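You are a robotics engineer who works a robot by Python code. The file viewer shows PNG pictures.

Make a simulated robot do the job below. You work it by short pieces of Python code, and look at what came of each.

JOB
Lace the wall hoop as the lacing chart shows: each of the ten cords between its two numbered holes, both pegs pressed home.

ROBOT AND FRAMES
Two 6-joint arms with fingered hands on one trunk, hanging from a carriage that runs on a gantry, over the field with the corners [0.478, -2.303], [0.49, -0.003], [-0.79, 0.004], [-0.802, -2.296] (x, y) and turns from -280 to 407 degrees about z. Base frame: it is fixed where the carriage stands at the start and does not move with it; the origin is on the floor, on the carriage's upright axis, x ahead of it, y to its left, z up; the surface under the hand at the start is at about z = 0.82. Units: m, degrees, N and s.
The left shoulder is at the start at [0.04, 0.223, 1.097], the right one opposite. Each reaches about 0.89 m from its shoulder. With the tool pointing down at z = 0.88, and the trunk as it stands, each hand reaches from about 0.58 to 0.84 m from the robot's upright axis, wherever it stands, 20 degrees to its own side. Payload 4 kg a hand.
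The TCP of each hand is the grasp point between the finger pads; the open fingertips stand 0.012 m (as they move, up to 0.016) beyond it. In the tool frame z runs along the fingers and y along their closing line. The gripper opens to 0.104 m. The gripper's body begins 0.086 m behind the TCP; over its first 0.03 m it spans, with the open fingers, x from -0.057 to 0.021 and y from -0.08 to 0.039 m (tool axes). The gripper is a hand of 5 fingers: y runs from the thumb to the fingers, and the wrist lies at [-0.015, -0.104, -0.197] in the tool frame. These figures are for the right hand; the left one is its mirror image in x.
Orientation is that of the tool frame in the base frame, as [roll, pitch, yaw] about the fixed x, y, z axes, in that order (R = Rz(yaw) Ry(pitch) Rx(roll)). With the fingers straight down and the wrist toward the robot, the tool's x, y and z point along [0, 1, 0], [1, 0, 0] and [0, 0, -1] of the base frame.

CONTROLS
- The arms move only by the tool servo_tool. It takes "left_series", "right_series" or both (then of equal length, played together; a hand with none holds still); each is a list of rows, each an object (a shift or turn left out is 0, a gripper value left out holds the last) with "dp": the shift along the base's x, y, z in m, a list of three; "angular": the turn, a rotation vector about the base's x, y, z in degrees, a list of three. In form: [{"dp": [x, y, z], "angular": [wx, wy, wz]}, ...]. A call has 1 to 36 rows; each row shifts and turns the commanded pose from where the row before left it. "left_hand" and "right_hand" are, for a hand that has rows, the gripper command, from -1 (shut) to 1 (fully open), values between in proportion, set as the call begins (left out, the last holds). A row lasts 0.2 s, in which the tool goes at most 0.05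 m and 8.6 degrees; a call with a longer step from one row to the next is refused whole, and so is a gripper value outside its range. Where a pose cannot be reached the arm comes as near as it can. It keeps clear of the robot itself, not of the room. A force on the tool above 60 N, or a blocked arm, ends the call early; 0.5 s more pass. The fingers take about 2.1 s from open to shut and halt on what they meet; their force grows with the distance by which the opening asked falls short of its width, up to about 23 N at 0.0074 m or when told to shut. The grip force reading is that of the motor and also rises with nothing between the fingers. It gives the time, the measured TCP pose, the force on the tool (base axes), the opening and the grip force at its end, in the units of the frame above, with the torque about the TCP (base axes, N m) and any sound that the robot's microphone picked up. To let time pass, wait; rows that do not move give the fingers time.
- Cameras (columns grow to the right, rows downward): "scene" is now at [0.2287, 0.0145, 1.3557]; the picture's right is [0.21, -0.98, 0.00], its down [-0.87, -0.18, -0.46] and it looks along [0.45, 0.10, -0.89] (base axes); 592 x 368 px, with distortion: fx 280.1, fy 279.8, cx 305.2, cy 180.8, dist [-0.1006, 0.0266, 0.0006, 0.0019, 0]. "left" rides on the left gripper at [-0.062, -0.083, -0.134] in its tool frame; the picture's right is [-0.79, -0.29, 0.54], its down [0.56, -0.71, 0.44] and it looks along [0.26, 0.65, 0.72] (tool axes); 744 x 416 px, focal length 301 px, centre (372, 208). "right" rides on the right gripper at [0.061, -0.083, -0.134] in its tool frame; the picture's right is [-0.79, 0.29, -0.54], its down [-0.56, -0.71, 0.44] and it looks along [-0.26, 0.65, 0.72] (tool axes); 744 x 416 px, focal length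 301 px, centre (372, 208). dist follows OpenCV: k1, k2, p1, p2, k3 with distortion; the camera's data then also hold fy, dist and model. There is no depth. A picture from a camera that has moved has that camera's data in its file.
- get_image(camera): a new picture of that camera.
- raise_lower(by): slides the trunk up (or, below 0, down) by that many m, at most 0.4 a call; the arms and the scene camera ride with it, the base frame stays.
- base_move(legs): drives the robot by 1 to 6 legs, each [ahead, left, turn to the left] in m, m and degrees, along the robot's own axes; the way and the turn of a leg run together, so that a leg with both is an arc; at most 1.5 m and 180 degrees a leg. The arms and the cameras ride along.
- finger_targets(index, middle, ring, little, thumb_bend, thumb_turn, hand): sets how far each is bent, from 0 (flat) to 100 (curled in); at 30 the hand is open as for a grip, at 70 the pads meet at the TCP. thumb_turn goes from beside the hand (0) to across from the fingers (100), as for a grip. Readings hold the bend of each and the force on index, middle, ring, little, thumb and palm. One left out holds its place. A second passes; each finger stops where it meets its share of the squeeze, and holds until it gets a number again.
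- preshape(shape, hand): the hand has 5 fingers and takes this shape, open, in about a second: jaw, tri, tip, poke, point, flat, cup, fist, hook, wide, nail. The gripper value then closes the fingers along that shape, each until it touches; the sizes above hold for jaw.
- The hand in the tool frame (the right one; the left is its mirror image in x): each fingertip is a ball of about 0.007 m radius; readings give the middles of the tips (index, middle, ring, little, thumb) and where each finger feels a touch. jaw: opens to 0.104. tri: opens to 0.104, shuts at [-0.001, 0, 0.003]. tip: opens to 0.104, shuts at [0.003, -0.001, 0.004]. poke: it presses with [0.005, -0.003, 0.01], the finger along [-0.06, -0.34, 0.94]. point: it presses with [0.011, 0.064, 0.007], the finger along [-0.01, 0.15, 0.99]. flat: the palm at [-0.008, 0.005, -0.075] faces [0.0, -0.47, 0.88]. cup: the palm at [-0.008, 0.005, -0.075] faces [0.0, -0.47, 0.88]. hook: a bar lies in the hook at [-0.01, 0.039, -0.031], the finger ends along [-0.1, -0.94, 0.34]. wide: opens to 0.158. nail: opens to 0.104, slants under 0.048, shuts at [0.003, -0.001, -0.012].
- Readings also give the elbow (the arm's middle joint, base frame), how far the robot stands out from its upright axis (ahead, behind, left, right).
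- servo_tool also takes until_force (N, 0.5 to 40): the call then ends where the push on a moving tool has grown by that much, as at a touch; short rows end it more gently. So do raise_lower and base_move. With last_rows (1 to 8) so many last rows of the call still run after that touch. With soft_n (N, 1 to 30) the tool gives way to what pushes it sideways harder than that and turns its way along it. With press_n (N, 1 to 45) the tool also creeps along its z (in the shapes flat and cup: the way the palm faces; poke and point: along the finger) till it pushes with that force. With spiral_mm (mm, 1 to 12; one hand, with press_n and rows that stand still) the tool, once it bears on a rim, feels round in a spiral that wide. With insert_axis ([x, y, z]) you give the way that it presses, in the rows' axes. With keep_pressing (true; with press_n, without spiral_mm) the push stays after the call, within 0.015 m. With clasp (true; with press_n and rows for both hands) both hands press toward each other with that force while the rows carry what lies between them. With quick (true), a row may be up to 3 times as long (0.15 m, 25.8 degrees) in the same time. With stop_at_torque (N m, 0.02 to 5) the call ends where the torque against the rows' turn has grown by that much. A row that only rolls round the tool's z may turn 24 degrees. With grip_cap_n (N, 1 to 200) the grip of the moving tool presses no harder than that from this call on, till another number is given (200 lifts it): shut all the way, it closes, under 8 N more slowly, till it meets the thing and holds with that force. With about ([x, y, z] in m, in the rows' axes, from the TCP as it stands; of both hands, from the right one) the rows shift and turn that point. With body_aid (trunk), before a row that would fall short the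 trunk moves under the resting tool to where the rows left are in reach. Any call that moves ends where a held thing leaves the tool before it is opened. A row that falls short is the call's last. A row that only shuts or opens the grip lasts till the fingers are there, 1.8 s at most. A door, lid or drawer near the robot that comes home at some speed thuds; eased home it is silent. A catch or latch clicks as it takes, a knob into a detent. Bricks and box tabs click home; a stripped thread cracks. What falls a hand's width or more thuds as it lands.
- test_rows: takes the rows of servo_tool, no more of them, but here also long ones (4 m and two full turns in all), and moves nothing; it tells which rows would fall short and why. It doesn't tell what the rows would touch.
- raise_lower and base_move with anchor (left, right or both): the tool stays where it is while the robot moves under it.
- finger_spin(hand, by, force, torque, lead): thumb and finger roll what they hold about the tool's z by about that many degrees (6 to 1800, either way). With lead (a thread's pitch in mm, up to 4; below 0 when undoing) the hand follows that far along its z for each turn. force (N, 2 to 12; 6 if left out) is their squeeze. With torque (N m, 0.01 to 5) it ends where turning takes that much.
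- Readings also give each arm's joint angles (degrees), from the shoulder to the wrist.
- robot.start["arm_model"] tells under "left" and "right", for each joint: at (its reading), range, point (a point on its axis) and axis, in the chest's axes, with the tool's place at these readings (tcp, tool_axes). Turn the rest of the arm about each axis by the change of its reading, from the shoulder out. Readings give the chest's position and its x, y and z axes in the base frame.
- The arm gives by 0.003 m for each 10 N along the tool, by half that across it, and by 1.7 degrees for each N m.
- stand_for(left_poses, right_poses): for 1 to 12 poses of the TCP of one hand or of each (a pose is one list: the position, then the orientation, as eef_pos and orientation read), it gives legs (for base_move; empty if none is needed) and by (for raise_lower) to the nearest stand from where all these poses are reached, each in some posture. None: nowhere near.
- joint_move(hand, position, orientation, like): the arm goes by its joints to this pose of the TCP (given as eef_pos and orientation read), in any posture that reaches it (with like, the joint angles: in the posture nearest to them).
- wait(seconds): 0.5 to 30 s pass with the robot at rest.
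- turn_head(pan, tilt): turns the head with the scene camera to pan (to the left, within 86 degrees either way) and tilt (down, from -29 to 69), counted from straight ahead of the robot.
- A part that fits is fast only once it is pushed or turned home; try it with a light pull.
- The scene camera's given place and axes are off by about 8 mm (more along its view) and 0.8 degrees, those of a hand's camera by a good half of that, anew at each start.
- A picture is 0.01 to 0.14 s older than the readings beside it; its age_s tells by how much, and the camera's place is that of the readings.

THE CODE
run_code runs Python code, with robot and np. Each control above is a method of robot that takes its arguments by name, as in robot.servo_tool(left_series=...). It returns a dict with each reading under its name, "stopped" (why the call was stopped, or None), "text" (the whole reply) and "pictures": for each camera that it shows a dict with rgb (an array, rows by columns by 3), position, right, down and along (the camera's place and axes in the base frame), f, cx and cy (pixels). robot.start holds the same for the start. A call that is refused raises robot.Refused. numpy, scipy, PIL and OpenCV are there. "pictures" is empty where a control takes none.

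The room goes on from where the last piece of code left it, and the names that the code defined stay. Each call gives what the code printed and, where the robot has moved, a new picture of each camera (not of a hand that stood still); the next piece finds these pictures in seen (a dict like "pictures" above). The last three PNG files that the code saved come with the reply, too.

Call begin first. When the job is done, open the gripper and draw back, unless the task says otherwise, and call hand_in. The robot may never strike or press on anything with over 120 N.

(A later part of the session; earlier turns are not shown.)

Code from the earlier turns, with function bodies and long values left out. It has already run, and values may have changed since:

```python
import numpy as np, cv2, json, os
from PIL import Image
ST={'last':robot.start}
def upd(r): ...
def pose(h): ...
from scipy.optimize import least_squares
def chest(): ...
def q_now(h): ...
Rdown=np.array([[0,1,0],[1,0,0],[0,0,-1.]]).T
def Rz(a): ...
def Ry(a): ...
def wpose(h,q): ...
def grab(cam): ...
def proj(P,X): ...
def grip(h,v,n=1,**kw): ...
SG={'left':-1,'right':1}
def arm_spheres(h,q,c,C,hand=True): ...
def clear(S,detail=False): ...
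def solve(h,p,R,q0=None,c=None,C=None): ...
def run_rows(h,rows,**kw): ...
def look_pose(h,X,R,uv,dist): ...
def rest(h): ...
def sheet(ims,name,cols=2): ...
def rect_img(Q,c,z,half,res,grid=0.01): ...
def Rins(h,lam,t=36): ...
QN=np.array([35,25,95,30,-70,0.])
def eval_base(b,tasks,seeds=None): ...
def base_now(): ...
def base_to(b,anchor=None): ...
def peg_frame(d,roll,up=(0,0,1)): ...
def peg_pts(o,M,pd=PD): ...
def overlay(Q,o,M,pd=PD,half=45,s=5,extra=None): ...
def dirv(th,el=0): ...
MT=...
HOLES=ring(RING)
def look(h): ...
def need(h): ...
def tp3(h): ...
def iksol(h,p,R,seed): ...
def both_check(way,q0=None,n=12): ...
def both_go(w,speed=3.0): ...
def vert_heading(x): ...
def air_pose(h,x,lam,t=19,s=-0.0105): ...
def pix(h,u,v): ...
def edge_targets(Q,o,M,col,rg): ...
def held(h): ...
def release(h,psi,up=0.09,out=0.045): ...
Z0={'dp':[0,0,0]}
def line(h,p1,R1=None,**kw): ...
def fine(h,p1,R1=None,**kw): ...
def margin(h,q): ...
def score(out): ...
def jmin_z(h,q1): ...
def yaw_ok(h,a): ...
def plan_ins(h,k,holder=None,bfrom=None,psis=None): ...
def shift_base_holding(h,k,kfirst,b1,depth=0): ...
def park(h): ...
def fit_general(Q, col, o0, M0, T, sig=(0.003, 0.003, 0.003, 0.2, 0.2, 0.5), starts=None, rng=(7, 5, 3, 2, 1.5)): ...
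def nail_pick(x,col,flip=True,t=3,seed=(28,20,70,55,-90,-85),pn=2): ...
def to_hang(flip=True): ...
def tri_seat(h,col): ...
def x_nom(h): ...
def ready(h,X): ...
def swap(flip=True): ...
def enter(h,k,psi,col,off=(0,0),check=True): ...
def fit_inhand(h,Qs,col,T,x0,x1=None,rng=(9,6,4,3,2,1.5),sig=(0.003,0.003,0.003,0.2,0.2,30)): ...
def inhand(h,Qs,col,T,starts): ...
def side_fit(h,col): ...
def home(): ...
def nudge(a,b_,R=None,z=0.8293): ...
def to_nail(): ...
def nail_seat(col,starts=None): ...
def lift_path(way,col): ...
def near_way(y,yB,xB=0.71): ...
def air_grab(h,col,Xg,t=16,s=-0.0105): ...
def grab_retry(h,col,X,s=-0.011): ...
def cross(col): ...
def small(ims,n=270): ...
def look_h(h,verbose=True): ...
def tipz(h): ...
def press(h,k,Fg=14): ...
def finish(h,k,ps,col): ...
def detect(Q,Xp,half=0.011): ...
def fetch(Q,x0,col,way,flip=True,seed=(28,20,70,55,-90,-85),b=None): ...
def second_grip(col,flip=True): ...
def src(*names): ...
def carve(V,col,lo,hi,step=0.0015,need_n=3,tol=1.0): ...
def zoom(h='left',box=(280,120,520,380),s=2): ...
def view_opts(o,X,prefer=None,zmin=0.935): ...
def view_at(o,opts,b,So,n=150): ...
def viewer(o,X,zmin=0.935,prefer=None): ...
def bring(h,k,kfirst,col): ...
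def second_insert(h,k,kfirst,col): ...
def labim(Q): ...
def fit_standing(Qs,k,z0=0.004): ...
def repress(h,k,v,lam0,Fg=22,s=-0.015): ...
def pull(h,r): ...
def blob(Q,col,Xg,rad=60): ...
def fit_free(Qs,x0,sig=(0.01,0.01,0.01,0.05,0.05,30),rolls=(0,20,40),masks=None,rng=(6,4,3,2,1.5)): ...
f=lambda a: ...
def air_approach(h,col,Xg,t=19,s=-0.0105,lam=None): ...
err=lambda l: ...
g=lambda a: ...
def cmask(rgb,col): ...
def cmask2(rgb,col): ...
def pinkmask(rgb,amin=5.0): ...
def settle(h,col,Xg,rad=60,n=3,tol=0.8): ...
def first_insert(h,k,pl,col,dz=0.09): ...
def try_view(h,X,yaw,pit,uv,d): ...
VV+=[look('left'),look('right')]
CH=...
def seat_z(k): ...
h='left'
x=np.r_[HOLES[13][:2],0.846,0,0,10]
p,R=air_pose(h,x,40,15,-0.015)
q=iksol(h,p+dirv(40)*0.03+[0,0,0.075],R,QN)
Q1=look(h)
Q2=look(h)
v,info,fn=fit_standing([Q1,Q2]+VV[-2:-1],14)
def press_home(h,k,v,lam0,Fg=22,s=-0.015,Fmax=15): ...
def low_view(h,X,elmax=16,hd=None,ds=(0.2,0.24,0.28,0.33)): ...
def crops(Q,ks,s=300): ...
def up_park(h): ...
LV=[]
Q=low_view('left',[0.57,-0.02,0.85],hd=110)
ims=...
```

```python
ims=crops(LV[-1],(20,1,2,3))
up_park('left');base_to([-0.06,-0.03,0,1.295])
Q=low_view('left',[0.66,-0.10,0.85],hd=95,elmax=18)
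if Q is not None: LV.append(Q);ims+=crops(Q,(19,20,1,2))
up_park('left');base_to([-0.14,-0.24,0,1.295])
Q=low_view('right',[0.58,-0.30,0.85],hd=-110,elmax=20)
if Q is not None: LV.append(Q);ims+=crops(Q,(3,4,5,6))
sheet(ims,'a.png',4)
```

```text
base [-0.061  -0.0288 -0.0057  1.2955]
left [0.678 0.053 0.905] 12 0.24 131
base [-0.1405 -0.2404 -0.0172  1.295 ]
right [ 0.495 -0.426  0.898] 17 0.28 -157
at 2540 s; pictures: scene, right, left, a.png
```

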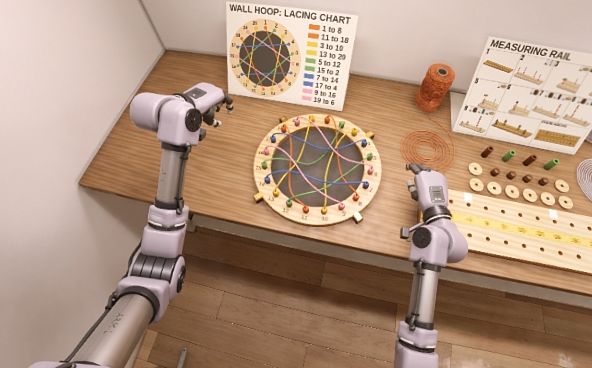

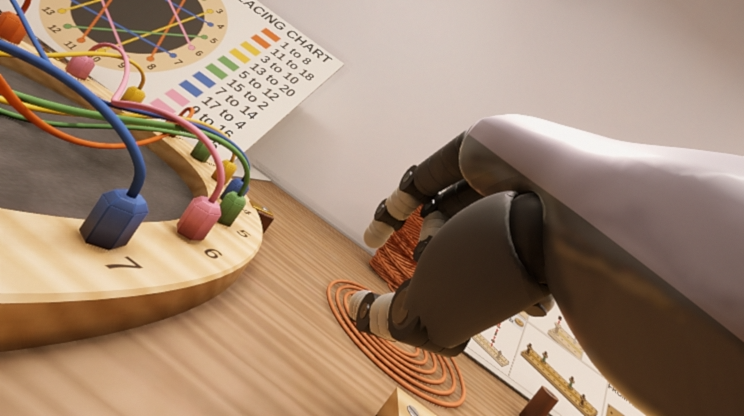

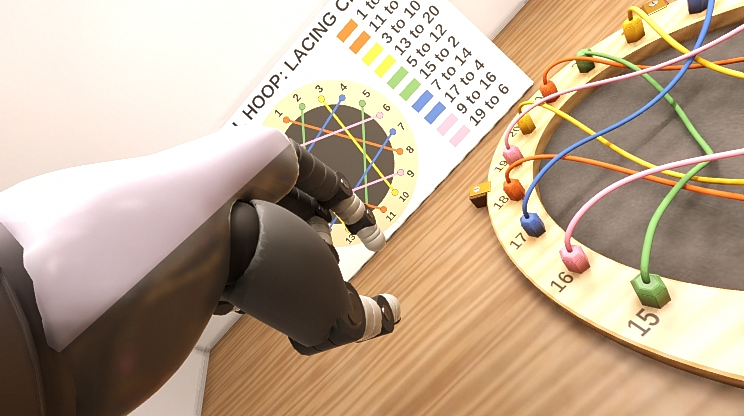

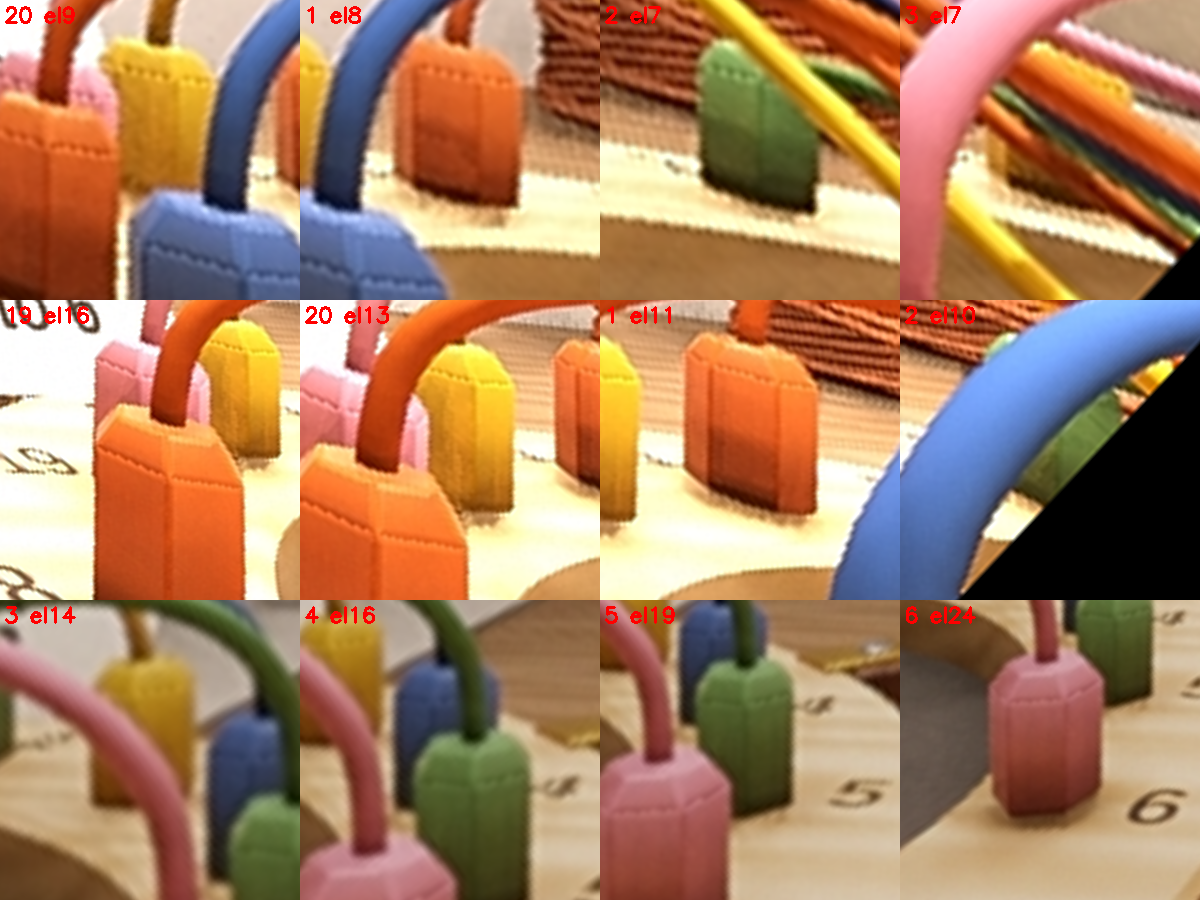

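```python
ims=[]
up_park('right');base_to([-0.30,-0.2,0,1.295])
Q=low_view('right',[0.47,-0.31,0.85],hd=-130,elmax=16)
if Q is not None: LV.append(Q);ims+=crops(Q,(5,6,7,8))
up_park('right');base_to([-0.40,-0.16,0,1.295])
Q=low_view('right',[0.385,-0.25,0.85],hd=-150,elmax=16)
if Q is not None: LV.append(Q);ims+=crops(Q,(8,9,10,11))
Q=low_view('right',[0.355,-0.16,0.85],hd=-160,elmax=16)
if Q is not None: LV.append(Q);ims+=crops(Q,(10,11,12,13))
sheet(ims,'a.png',4)
def z_one(Q,k,rolls=(0,15,30,45)):
    X=HOLES[k-1];col=CH[k];u=proj(Q,X+[0,0,0.012])[0]
    if not(25<u[0]<719 and 25<u[1]<391) or (X-Q['position'])@Q['along']<0.05: return None
    fn=lambda v:(X+[v[2],v[3],v[0]],peg_frame([0,0,-1.],v[1]));sig=np.array([0.005,30,0.0008,0.0008]);best=None
    for rl in rolls:
        v0=np.array([0.001,rl,0,0.]);v=v0.copy()
        for rg in(4,2.5,1.5):
            t=edge_targets(Q,*fn(v),col,rg)
            if t is None: return None
            S,tg,w=t;m=S[:,0]==0;S,tg,w=S[m],tg[m],w[m];c=max(0.7,rg/3)
            def errs(v):
                u=proj(Q,peg_pts(*fn(v))[0]);pt=u[S[:,1].astype(int)]*(1-S[:,3:4])+u[S[:,2].astype(int)]*S[:,3:4];return ((pt-tg)*S[:,6:8]).sum(1)
            v=least_squares(lambda v:(lambda e:np.r_[w*np.sign(e)*np.sqrt(np.log1p((e/c)**2))*c/0.8,(v-v0)/sig])(errs(v)),v,x_scale=sig,max_nfev=6).x
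        sc=(w*np.exp(-0.5*(errs(v)/0.6)**2)).sum()/len(w)
        if best is None or sc>best[0]: best=(sc,v)
    return best
ZZ={}
for i,Q in enumerate(LV+VV[-2:]):
    row=[]
    for k in range(1,21):
        b_=z_one(Q,k)
        if b_ and b_[0]>0.36: row.append((k,round(float(b_[1][0]*1000),1)));ZZ[(i,k)]=b_
    print(i,Q['position'].round(2),row)
```

```text
base [-0.2996 -0.2     0.0802  1.2955]
none
base [-0.3995 -0.1604 -0.0172  1.2955]
right [ 0.356 -0.402  0.911] 13 0.24 -146
right [ 0.309 -0.38   0.931] 13 0.33 -131
0 [0.28 0.09 0.89] [(1, 0.3), (14, 0.1), (15, 0.5), (16, 1.0), (19, 1.2), (20, -0.3)]
1 [0.42 0.16 0.9 ] [(1, 0.5), (17, -0.1), (18, 0.5), (20, 0.9)]
2 [0.51 0.08 0.9 ] [(1, 0.4), (18, 0.0)]
3 [ 0.33 -0.4   0.93] [(6, 0.3), (19, 0.5), (20, -1.4)]
4 [ 0.19 -0.38  0.9 ] [(2, 0.2), (3, -0.7), (4, -1.2), (6, 0.7), (7, -0.9), (8, -0.4), (9, -0.6), (20, -1.0)]
5 [ 0.14 -0.4   0.92] [(2, 1.9), (4, -0.6), (6, 1.5), (7, -1.5), (8, 0.1), (9, -0.4), (10, -1.0), (11, 0.4), (12, 0.2), (16, 0.5)]
6 [0.22 0.03 0.91] [(1, -0.0), (14, 2.6), (15, -0.2), (16, 0.4), (18, 2.4)]
7 [0.13 0.02 0.91] [(1, 0.5), (4, 0.2), (6, 1.9), (11, 0.6), (12, 1.4), (13, 0.5), (14, 2.8), (15, 0.2), (18, -0.5), (19, -1.6), (20, -0.2)]
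at 2558 s; pictures: scene, right, left, a.png
```

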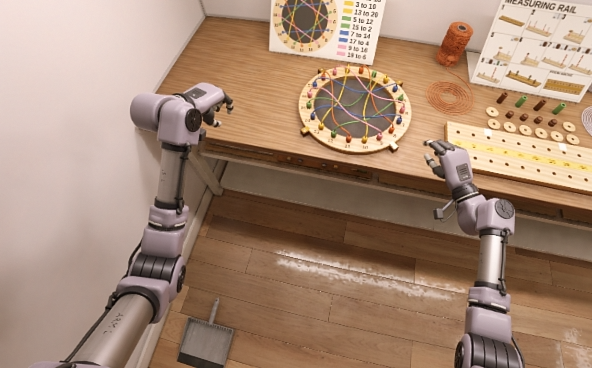

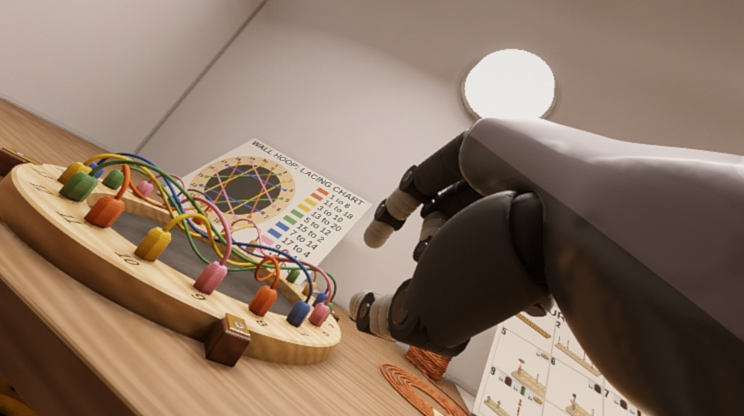

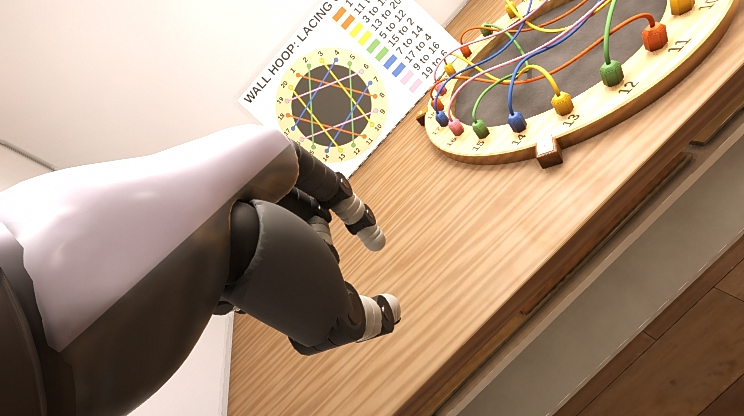

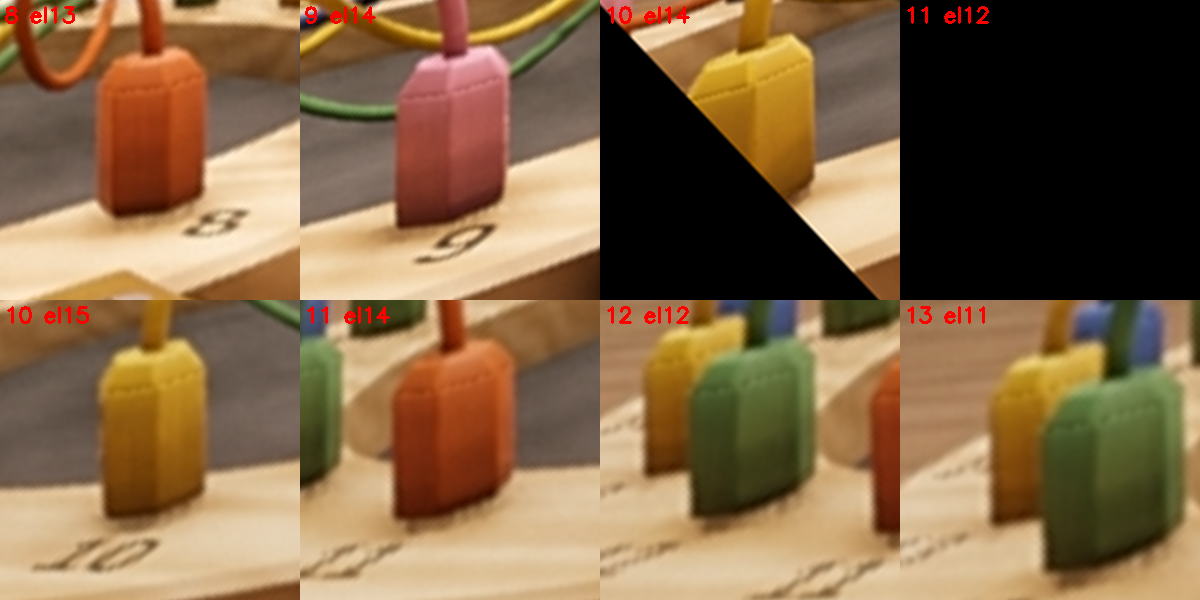

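```python
def final_press(h,k,lam0,z0):
    X=HOLES[k-1];x=np.r_[X[:2],0.844,0,0,10];b0=base_now();L=[]
    for dx in(0.55,0.6,0.65):
        for dy in(0.05,0.12,0.19,0.26):
            b=(X[0]-dx,min(X[1]+SG[h]*dy,-0.005),0,1.295)
            s=score(eval_base(b,[(h,air_pose(h,x,l,15,-0.015)[0]+[0,0,dz],Rins(h,l,15)) for l in(lam0-20,lam0+20) for dz in(0,0.08)]))
            L.append((min(s,12)-8*np.hypot(b[0]-b0[0],b[1]-b0[1]),s,b))
    _,s,b=max(L);print(s)
    up_park('left');up_park('right');c=np.array([b[0],b[1],b[3]])
    for o in SG: assert clear(arm_spheres(o,q_now(o),c,np.eye(3)))>0.03
    base_to(b);grip(h,-0.52,2,grip_cap_n=200);assert ST['last'][h+'_shape']=='tip'
    p,R=air_pose(h,x,lam0,15,-0.015);q=iksol(h,p+dirv(lam0)*0.03+[0,0,0.085],R,QN);assert jmin_z(h,q)>0.935 and both_check([{h:q}])[0][0]>0.04
    both_go({h:q});rest(h);Q1=look(h);fine(h,p+dirv(lam0)*0.025+[0,0,0.05],R,step=0.008,pad=3);Q2=look(h)
    best=max([z_one(Q2,k,rolls=(0,12,24,36,48)),z_one(Q1,k,rolls=(0,12,24,36,48))],key=lambda a:a[0]);v=best[1].copy();print(best);v[0]=z0
    im=overlay(Q2,X+[0,0,z0],peg_frame([0,0,-1],v[1]),half=70,s=3);sheet([im],'a.png',1);return v
v=final_press('right',6,-45,0.0015);press_home('right',6,v,-45)
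```

```text
10.699390479629002
base [-0.092  -0.1322  0.0802  1.2949]
(np.float64(0.45345631434495765), array([ -0.0028, -12.1047,   0.0005,   0.0001]))
lam -31 0.8952787513975409
right w 0.0072 ff [22.1, 0.0, 19.4] gf 22.0 tips [[6.0, 9.8, 4.3], [-10.1, -1.6, -59.1], [-5.2, -11.1, 1.8]] ['right_touch: [[0.004, 0.0072, 0.0048], -, -, -, [-0.0026, -0.0066, 0.0019]]']
[(2.8, 16.5, None), (4.5, 16.2, None), (6.5, 16.3, None), (8.8, 15.9, None), (8.7, 14.7, None), (10.4, 14.3, None), (13.1, 13.4, None), (14.9, 13.1, None), (16.9, 13.2, None)]
unload [14.5, 10.6, 8.0, 5.9, 3.7]
released [0.5, 0.7, 0.7] [] []
at 2601 s; pictures: scene, right, left, a.png
```

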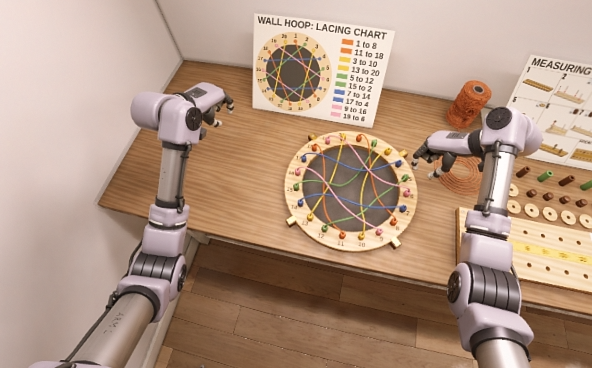

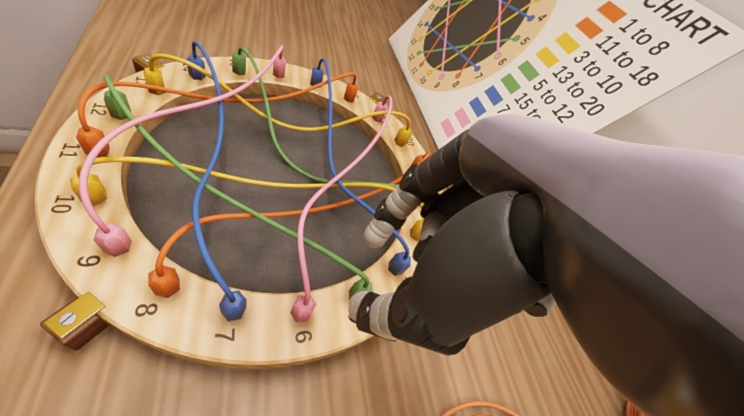

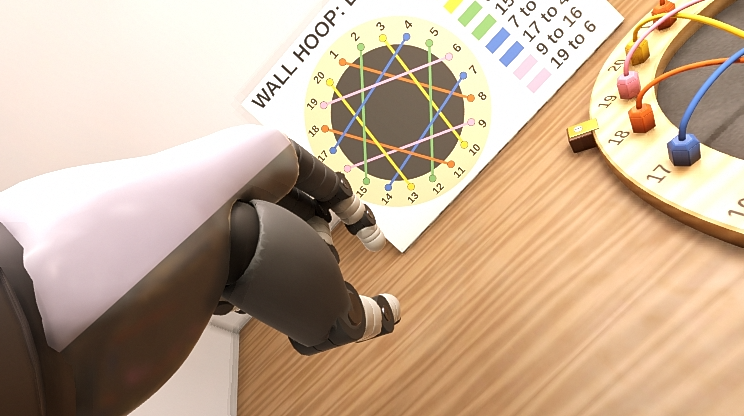

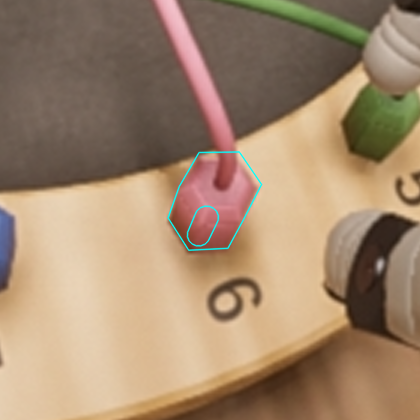

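```python
print(ST['last']['t'],base_now(),pose('left')[0],pose('right')[0])
v=final_press('left',19,80,0.001);press_home('left',19,v,80)
```

```text
2601.0 [-0.0905 -0.1325  0.0802  1.2968] [0.5597 0.2085 1.0014] [ 0.5368 -0.3356  0.9509]
18.08826071116172
base [-0.0092 -0.3294 -0.149   1.2949]
(np.float64(0.5091478934850302), array([-0.0023, 30.7686,  0.0005,  0.0004]))
lam 74 0.7686132809550301
left w 0.0073 ff [21.1, 0.1, 21.8] gf 22.0 tips [[-6.4, 8.7, 3.8], [10.0, -1.8, -59.0], [3.0, -14.6, 1.8]] ['left_touch: [[-0.0054, 0.0058, 0.004], -, -, -, [0.0008, -0.0089, 0.0025]]']
[(1.6, 14.1, None), (3.0, 14.2, None), (3.9, 13.8, None), (5.7, 13.4, None), (6.3, 13.4, None), (10.1, 13.1, None), (12.3, 12.6, None), (13.8, 12.5, None), (15.9, 12.1, None)]
unload [12.8, 10.8, 9.2, 6.8, 4.7]
released [0.1, -0.4, -0.6] [] []
at 2641 s; pictures: scene, right, left, a.png
```

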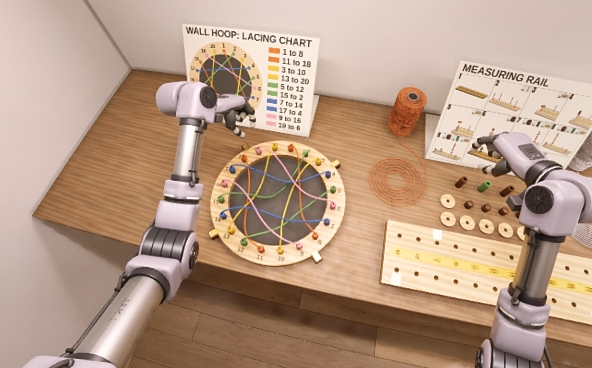

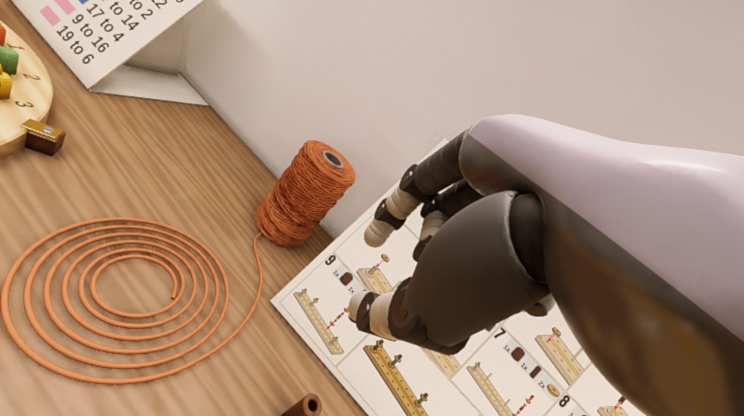

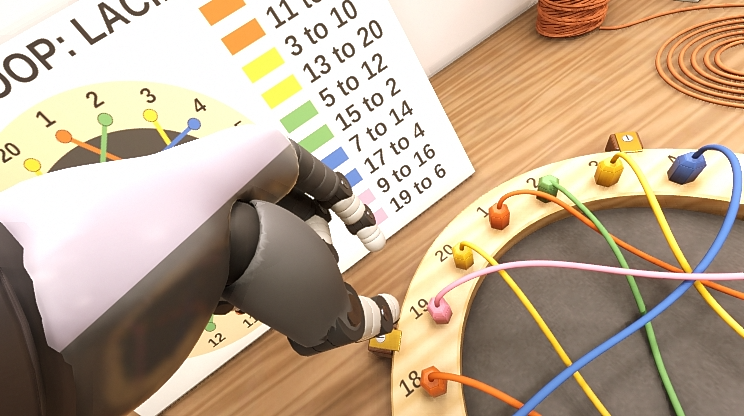

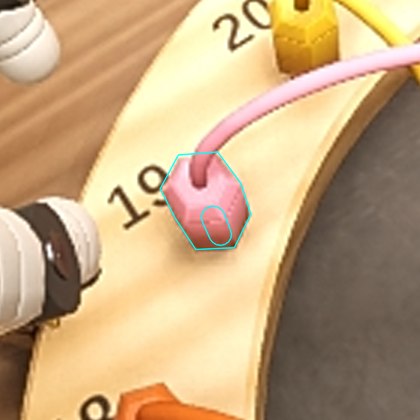

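```python
v=final_press('left',16,35,0.0007);press_home('left',16,v,35)
v=final_press('left',12,60,0.001)
Qa=look('left');Qb=look('right')
sheet([overlay(Qa,HOLES[11],peg_frame([0,0,-1],v[1]),half=100,s=3)],'a.png',1)
```

```text
9.681374834469963
base [-0.0879 -0.1249 -0.0458  1.2957]
(np.float64(0.4665467520864612), array([ 0.    , 68.3289,  0.0002, -0.0009]))
lam 35 -0.6710815136812016
left w 0.0106 ff [19.9, 0.0, 21.4] gf 21.8 tips [[-5.8, 11.5, 4.2], [10.3, -3.0, -58.9], [1.5, -11.2, 1.8]] ['left_touch: [[-0.0052, 0.0082, 0.0032], -, -, -, [0.0005, -0.007, 0.0037]]']
[(2.1, 14.6, None), (4.1, 14.9, None), (4.2, 14.8, None), (7.2, 14.6, None), (9.0, 14.5, None), (10.9, 15.5, None), (12.5, 15.2, None), (14.8, 14.4, None), (16.8, 14.0, None)]
unload [15.1, 13.1, 10.5, 8.2, 4.9]
released [-0.3, 1.5, 0.3] [] []
13.122174595478112
base [-0.2404 -0.3009 -0.0573  1.2947]
(np.float64(0.43810754833906007), array([ 0.0007, -4.3376,  0.0009, -0.    ]))
at 2690 s; pictures: scene, right, left, a.png
```

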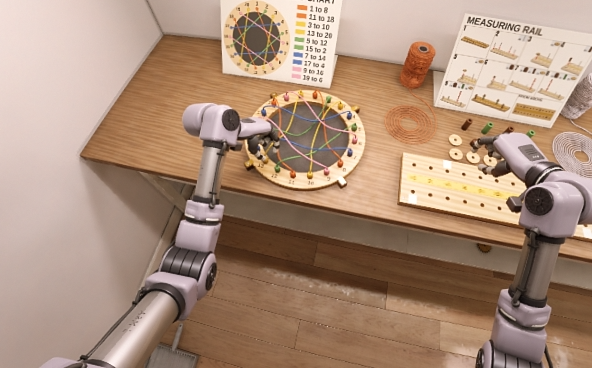

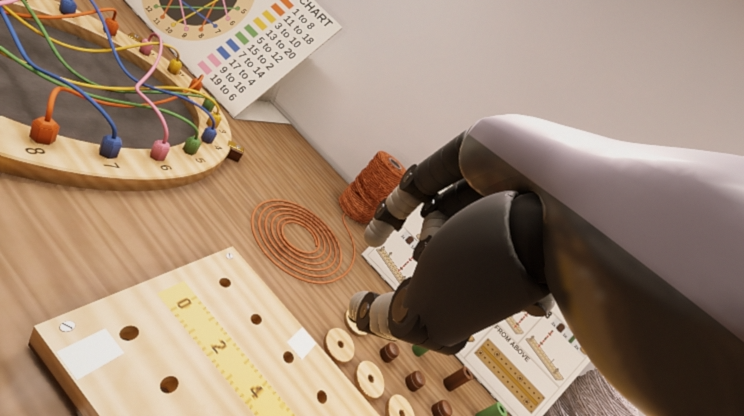

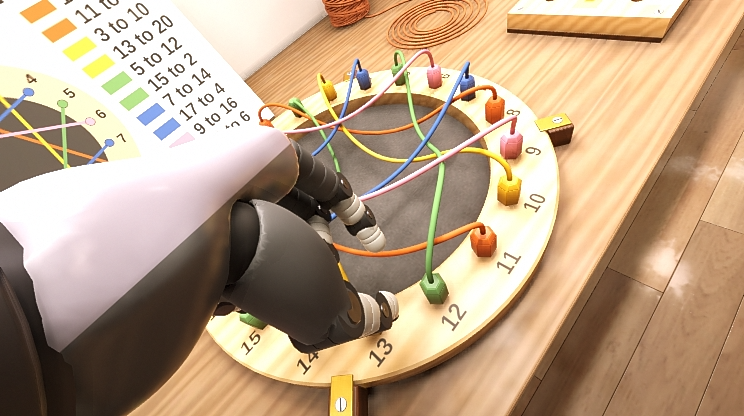

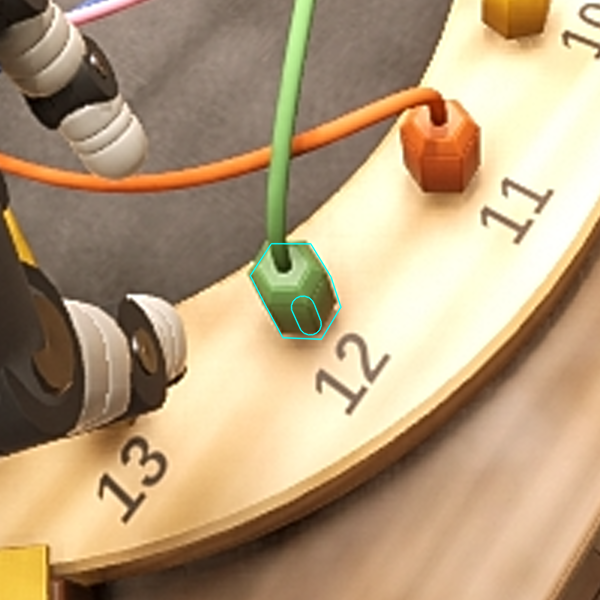

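```python
press_home('left',12,v,55)
Qa=look('left');sheet([overlay(Qa,HOLES[11],peg_frame([0,0,-1],v[1]),half=100,s=3)],'a.png',1)
```

```text
lam 49 0.6623913617543309
left w 0.0057 ff [20.5, 0.0, 20.8] gf 22.0 tips [[-5.9, 9.8, 4.0], [10.4, -2.9, -57.8], [5.0, -11.9, 2.2]] ['left_touch: [[-0.0044, 0.0064, 0.0041], -, -, -, [0.003, -0.0072, 0.0034]]']
[(2.7, 14.8, None), (4.4, 14.7, None), (6.6, 14.5, None), (8.5, 13.5, None), (9.1, 12.2, None), (10.1, 11.9, None), (12.7, 11.7, None), (13.9, 11.9, None), (15.3, 11.7, None)]
unload [13.8, 12.1, 9.5, 6.8, 3.4]
released [0.2, 0.7, 1.2] [] []
at 2717 s; pictures: scene, left, a.png
```

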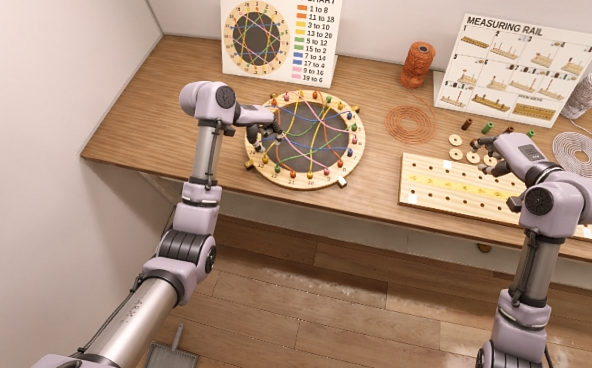

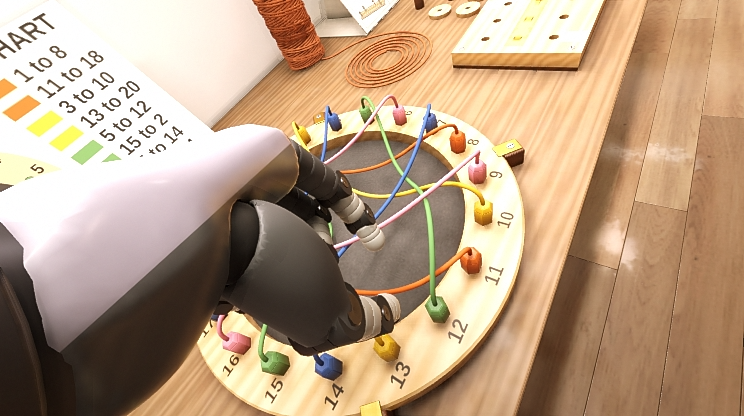

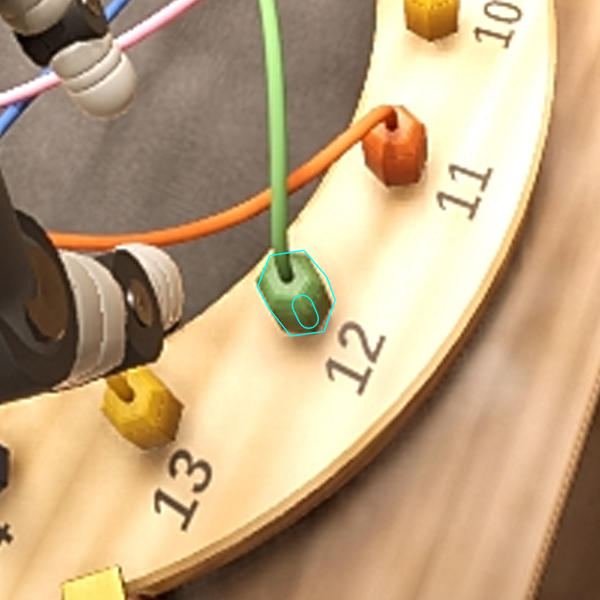

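```python
up_park('left');up_park('right');base_to([-0.40,-0.16,0,1.295]);LV2=[];ims=[]
Q=low_view('right',[0.385,-0.25,0.85],hd=-150,elmax=16)
if Q is not None: LV2.append(Q);ims+=crops(Q,(4,5,6,7,8),240)
Q=low_view('right',[0.355,-0.16,0.85],hd=-160,elmax=16)
if Q is not None: LV2.append(Q);ims+=crops(Q,(6,9,10,11,12),240)
up_park('right')
Q=low_view('left',[0.385,-0.08,0.85],hd=150,elmax=16)
if Q is not None: LV2.append(Q);ims+=crops(Q,(12,13,14,15,16),240)
up_park('left');base_to([-0.30,-0.12,0,1.295])
Q=low_view('left',[0.44,-0.02,0.85],hd=140)
if Q is not None: LV2.append(Q);ims+=crops(Q,(17,19,20,1,2),240)
up_park('left');sheet(ims,'a.png',5)
for i,Q in enumerate(LV2):
    row=[]
    for k in range(1,21):
        b_=z_one(Q,k)
        if b_ and b_[0]>0.36: row.append((k,round(float(b_[1][0]*1000),1)))
    print(i,Q['position'].round(2),row)
```

```text
base [-0.3992 -0.1611 -0.1432  1.2955]
right [ 0.356 -0.402  0.911] 13 0.24 -146
right [ 0.309 -0.38   0.931] 13 0.33 -131
left [0.363 0.072 0.905] 12 0.24 146
base [-0.3017 -0.1198 -0.0057  1.295 ]
left [0.45  0.11  0.896] 12 0.2 146
0 [ 0.19 -0.38  0.9 ] [(2, 0.5), (3, -1.3), (7, -1.4), (8, -0.2), (9, -0.5)]
1 [ 0.14 -0.4   0.92] [(4, -0.5), (6, 1.1), (7, -1.2), (8, 0.1), (9, -0.3), (10, -0.6), (11, 0.5), (12, -0.5), (16, 0.2)]
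2 [0.19 0.05 0.9 ] [(4, 0.3), (13, 0.2), (14, -0.1), (15, 0.5), (16, 1.9), (18, 0.1), (19, -1.7), (20, -1.4)]
3 [0.28 0.09 0.89] [(1, -0.5), (2, -0.3), (14, -0.6), (15, -0.1), (16, -0.4), (19, -1.4), (20, -0.6)]
at 2768 s; pictures: scene, right, left, a.png
```

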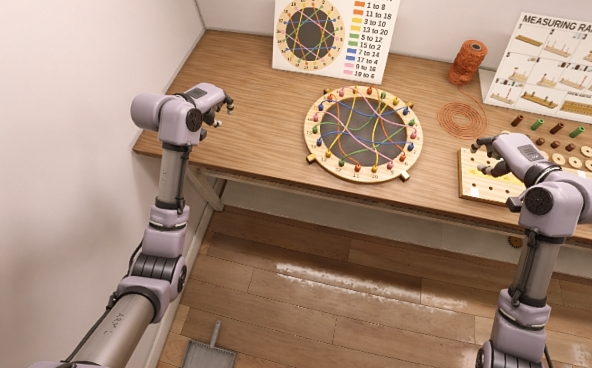

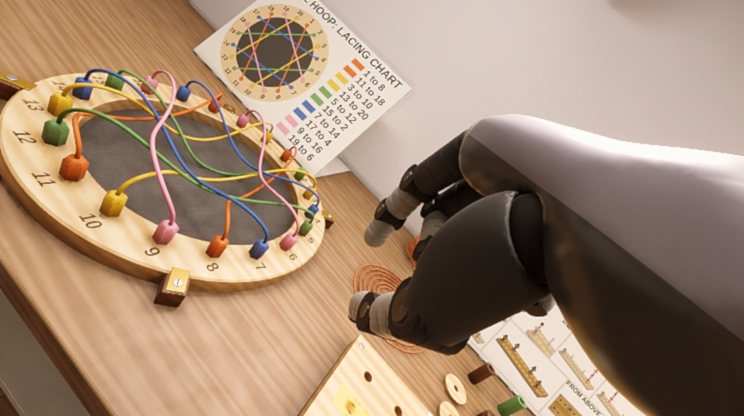

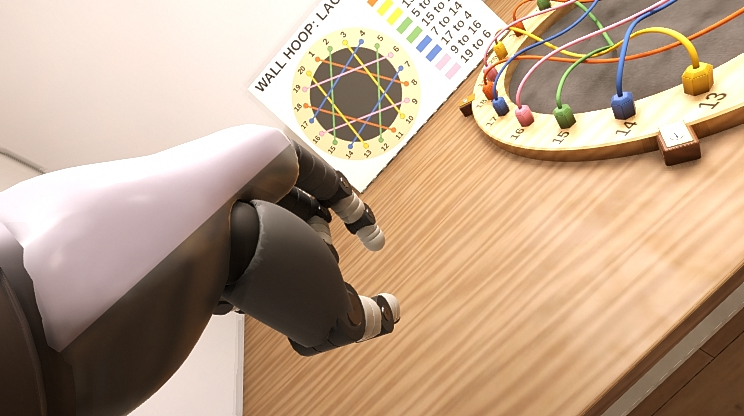

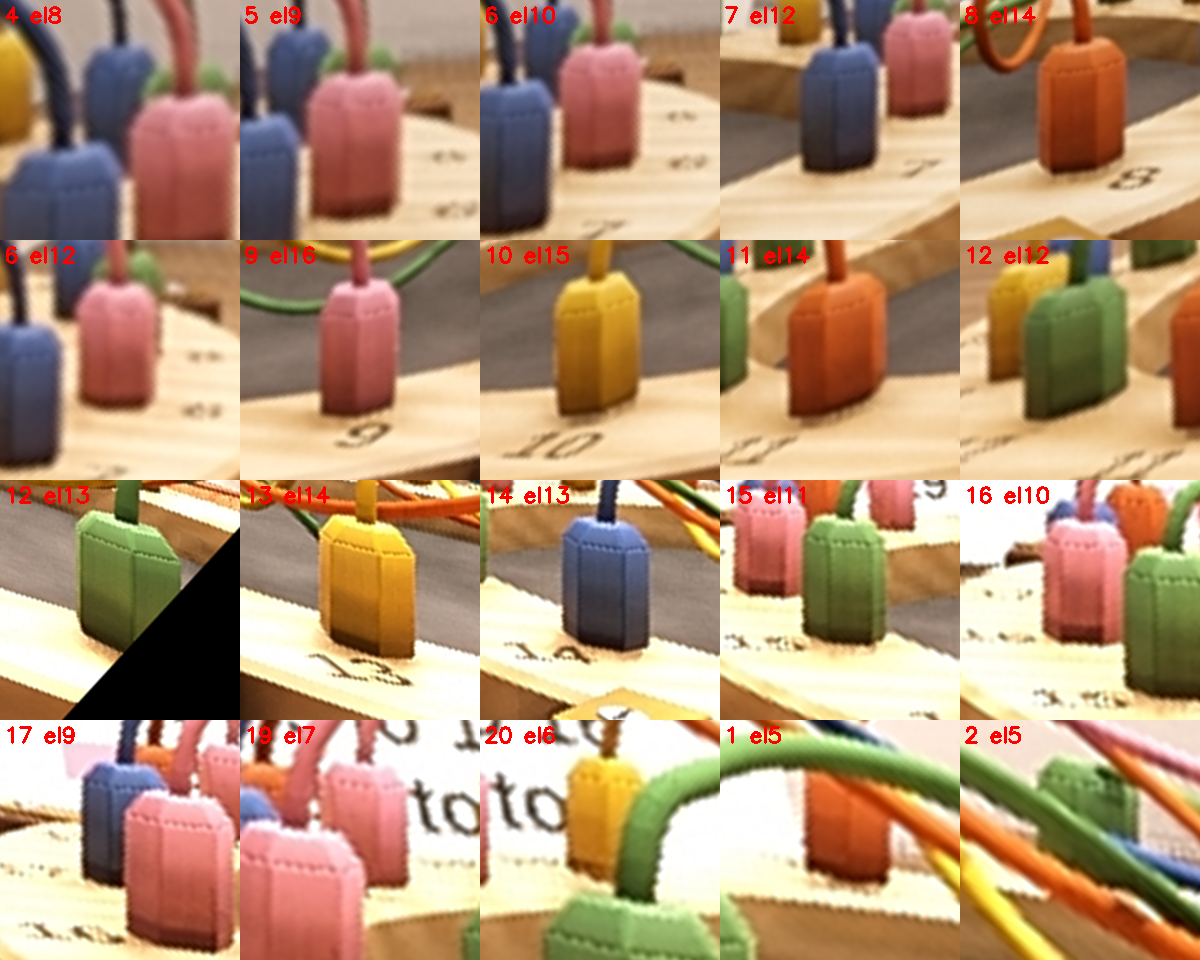

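```python
v=final_press('left',11,70,0.0008);press_home('left',11,v,70)
v=final_press('right',8,-45,0.0008);press_home('right',8,v,-45)
```

```text
11.965715736731296
base [-0.2989 -0.35   -0.0172  1.2954]
(np.float64(0.5742751163577379), array([-0.0015,  0.0694,  0.0005, -0.0005]))
lam 44 0.06944897726806687
left w 0.0074 ff [21.2, 0.0, 19.6] gf 22.1 tips [[-5.7, 9.4, 3.8], [10.2, -1.4, -58.8], [5.7, -12.4, 2.9]] ['left_touch: [[-0.004, 0.0062, 0.0041], -, -, -, [0.0032, -0.0068, 0.0021]]']
[(4.0, 13.3, None), (5.2, 15.3, None), (7.3, 15.1, None), (9.3, 14.8, None), (10.6, 13.7, None), (12.7, 13.3, None), (14.6, 12.1, None), (15.9, 10.4, None)]
unload [13.1, 10.4, 8.9, 6.9, 4.4]
released [-0.5, 0.4, -0.2] [] []
10.699390479628974
base [-0.1838 -0.1042  0.0917  1.2951]
(np.float64(0.6509528596260737), array([-0.0033, 51.6387,  0.0019, -0.0002]))
lam -35 0.638720228610282
right w 0.0098 ff [20.2, 0.0, 21.4] gf 21.7 tips [[6.0, 10.5, 3.5], [-10.6, -1.5, -58.8], [-3.9, -10.0, 2.0]] ['right_touch: [[0.0046, 0.0081, 0.0029], -, -, -, [-0.002, -0.0058, 0.002]]']
[(3.5, 14.5, None), (4.9, 14.4, None), (7.3, 13.1, None), (9.4, 12.8, None), (11.5, 13.3, None), (13.1, 14.0, None), (15.3, 13.7, None)]
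unload [12.0, 9.1, 6.4, 5.1, 2.5]
released [-0.8, 0.5, 1.0] [] []
at 2841 s; pictures: scene, right, left, a.png
```

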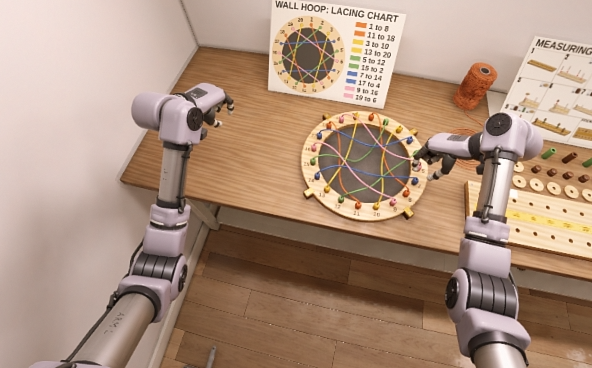

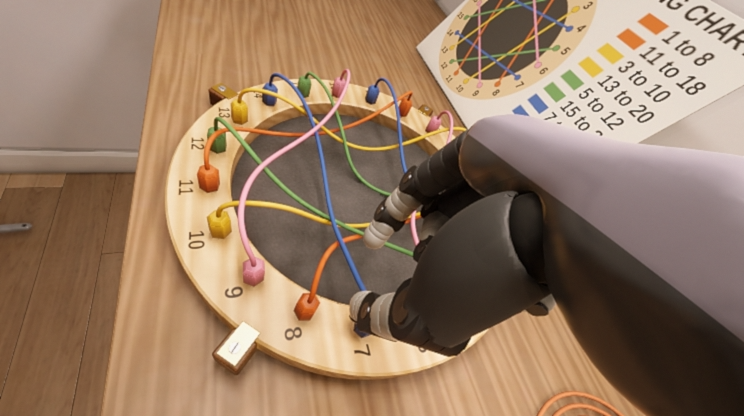

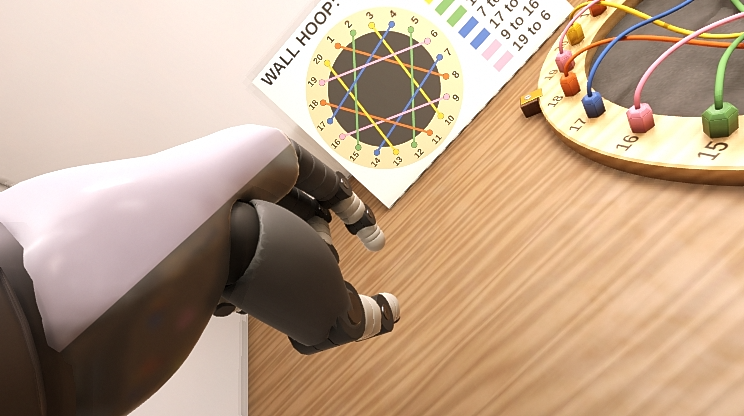

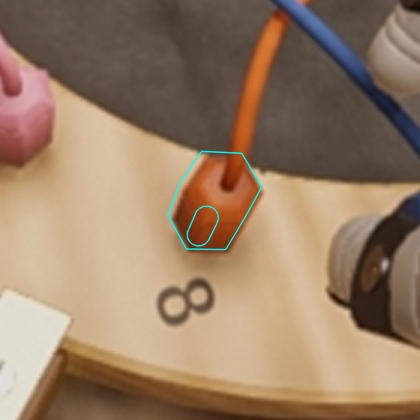

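```python
up_park('right');base_to([-0.40,-0.16,0,1.295]);ims=[]
Q=low_view('right',[0.355,-0.16,0.85],hd=-160,elmax=16)
if Q is not None: ims+=crops(Q,(6,7,8,9,10,11,12,13),260);sheet(ims,'a.png',4)
up_park('right');base_to([-0.26,-0.16,0,1.295])
VV=[];try_view('left',[0.49,-0.163,0.85],40,-15,(560,190),0.42);up_park('left')
if VV: sheet([rect_img(VV[0],[0.512,-0.163],0.85,0.2,0.0005,grid=0.1)],'b.png',1)
base_to([-0.42,-0.16,0,1.295])
for h in('left','right'): grip(h,1,4,grip_cap_n=200)
r=upd(robot.wait(seconds=2));print(r.get('heard'),pose('left')[0],pose('right')[0],r['left_grip_width'],r['right_grip_width'])
S=grab('scene');Image.fromarray(cv2.resize(S['rgb'][0:220,130:592],None,fx=3,fy=3,interpolation=cv2.INTER_CUBIC)).save('c.png')
```

```text
base [-0.4009 -0.1594 -0.1031  1.2954]
right [ 0.309 -0.38   0.931] 13 0.33 -131
base [-0.2612 -0.1589  0.0057  1.2946]
left [0.475 0.061 1.044] 0.0 25 (np.float64(0.336), np.float64(0.166)) True
base [-0.4179 -0.16    0.0057  1.2946]
None [0.231  0.1788 1.0001] [ 0.213  -0.4651  1.0369] 0.1 0.0951
at 2877 s; pictures: scene, right, left, a.png, b.png, c.png
```

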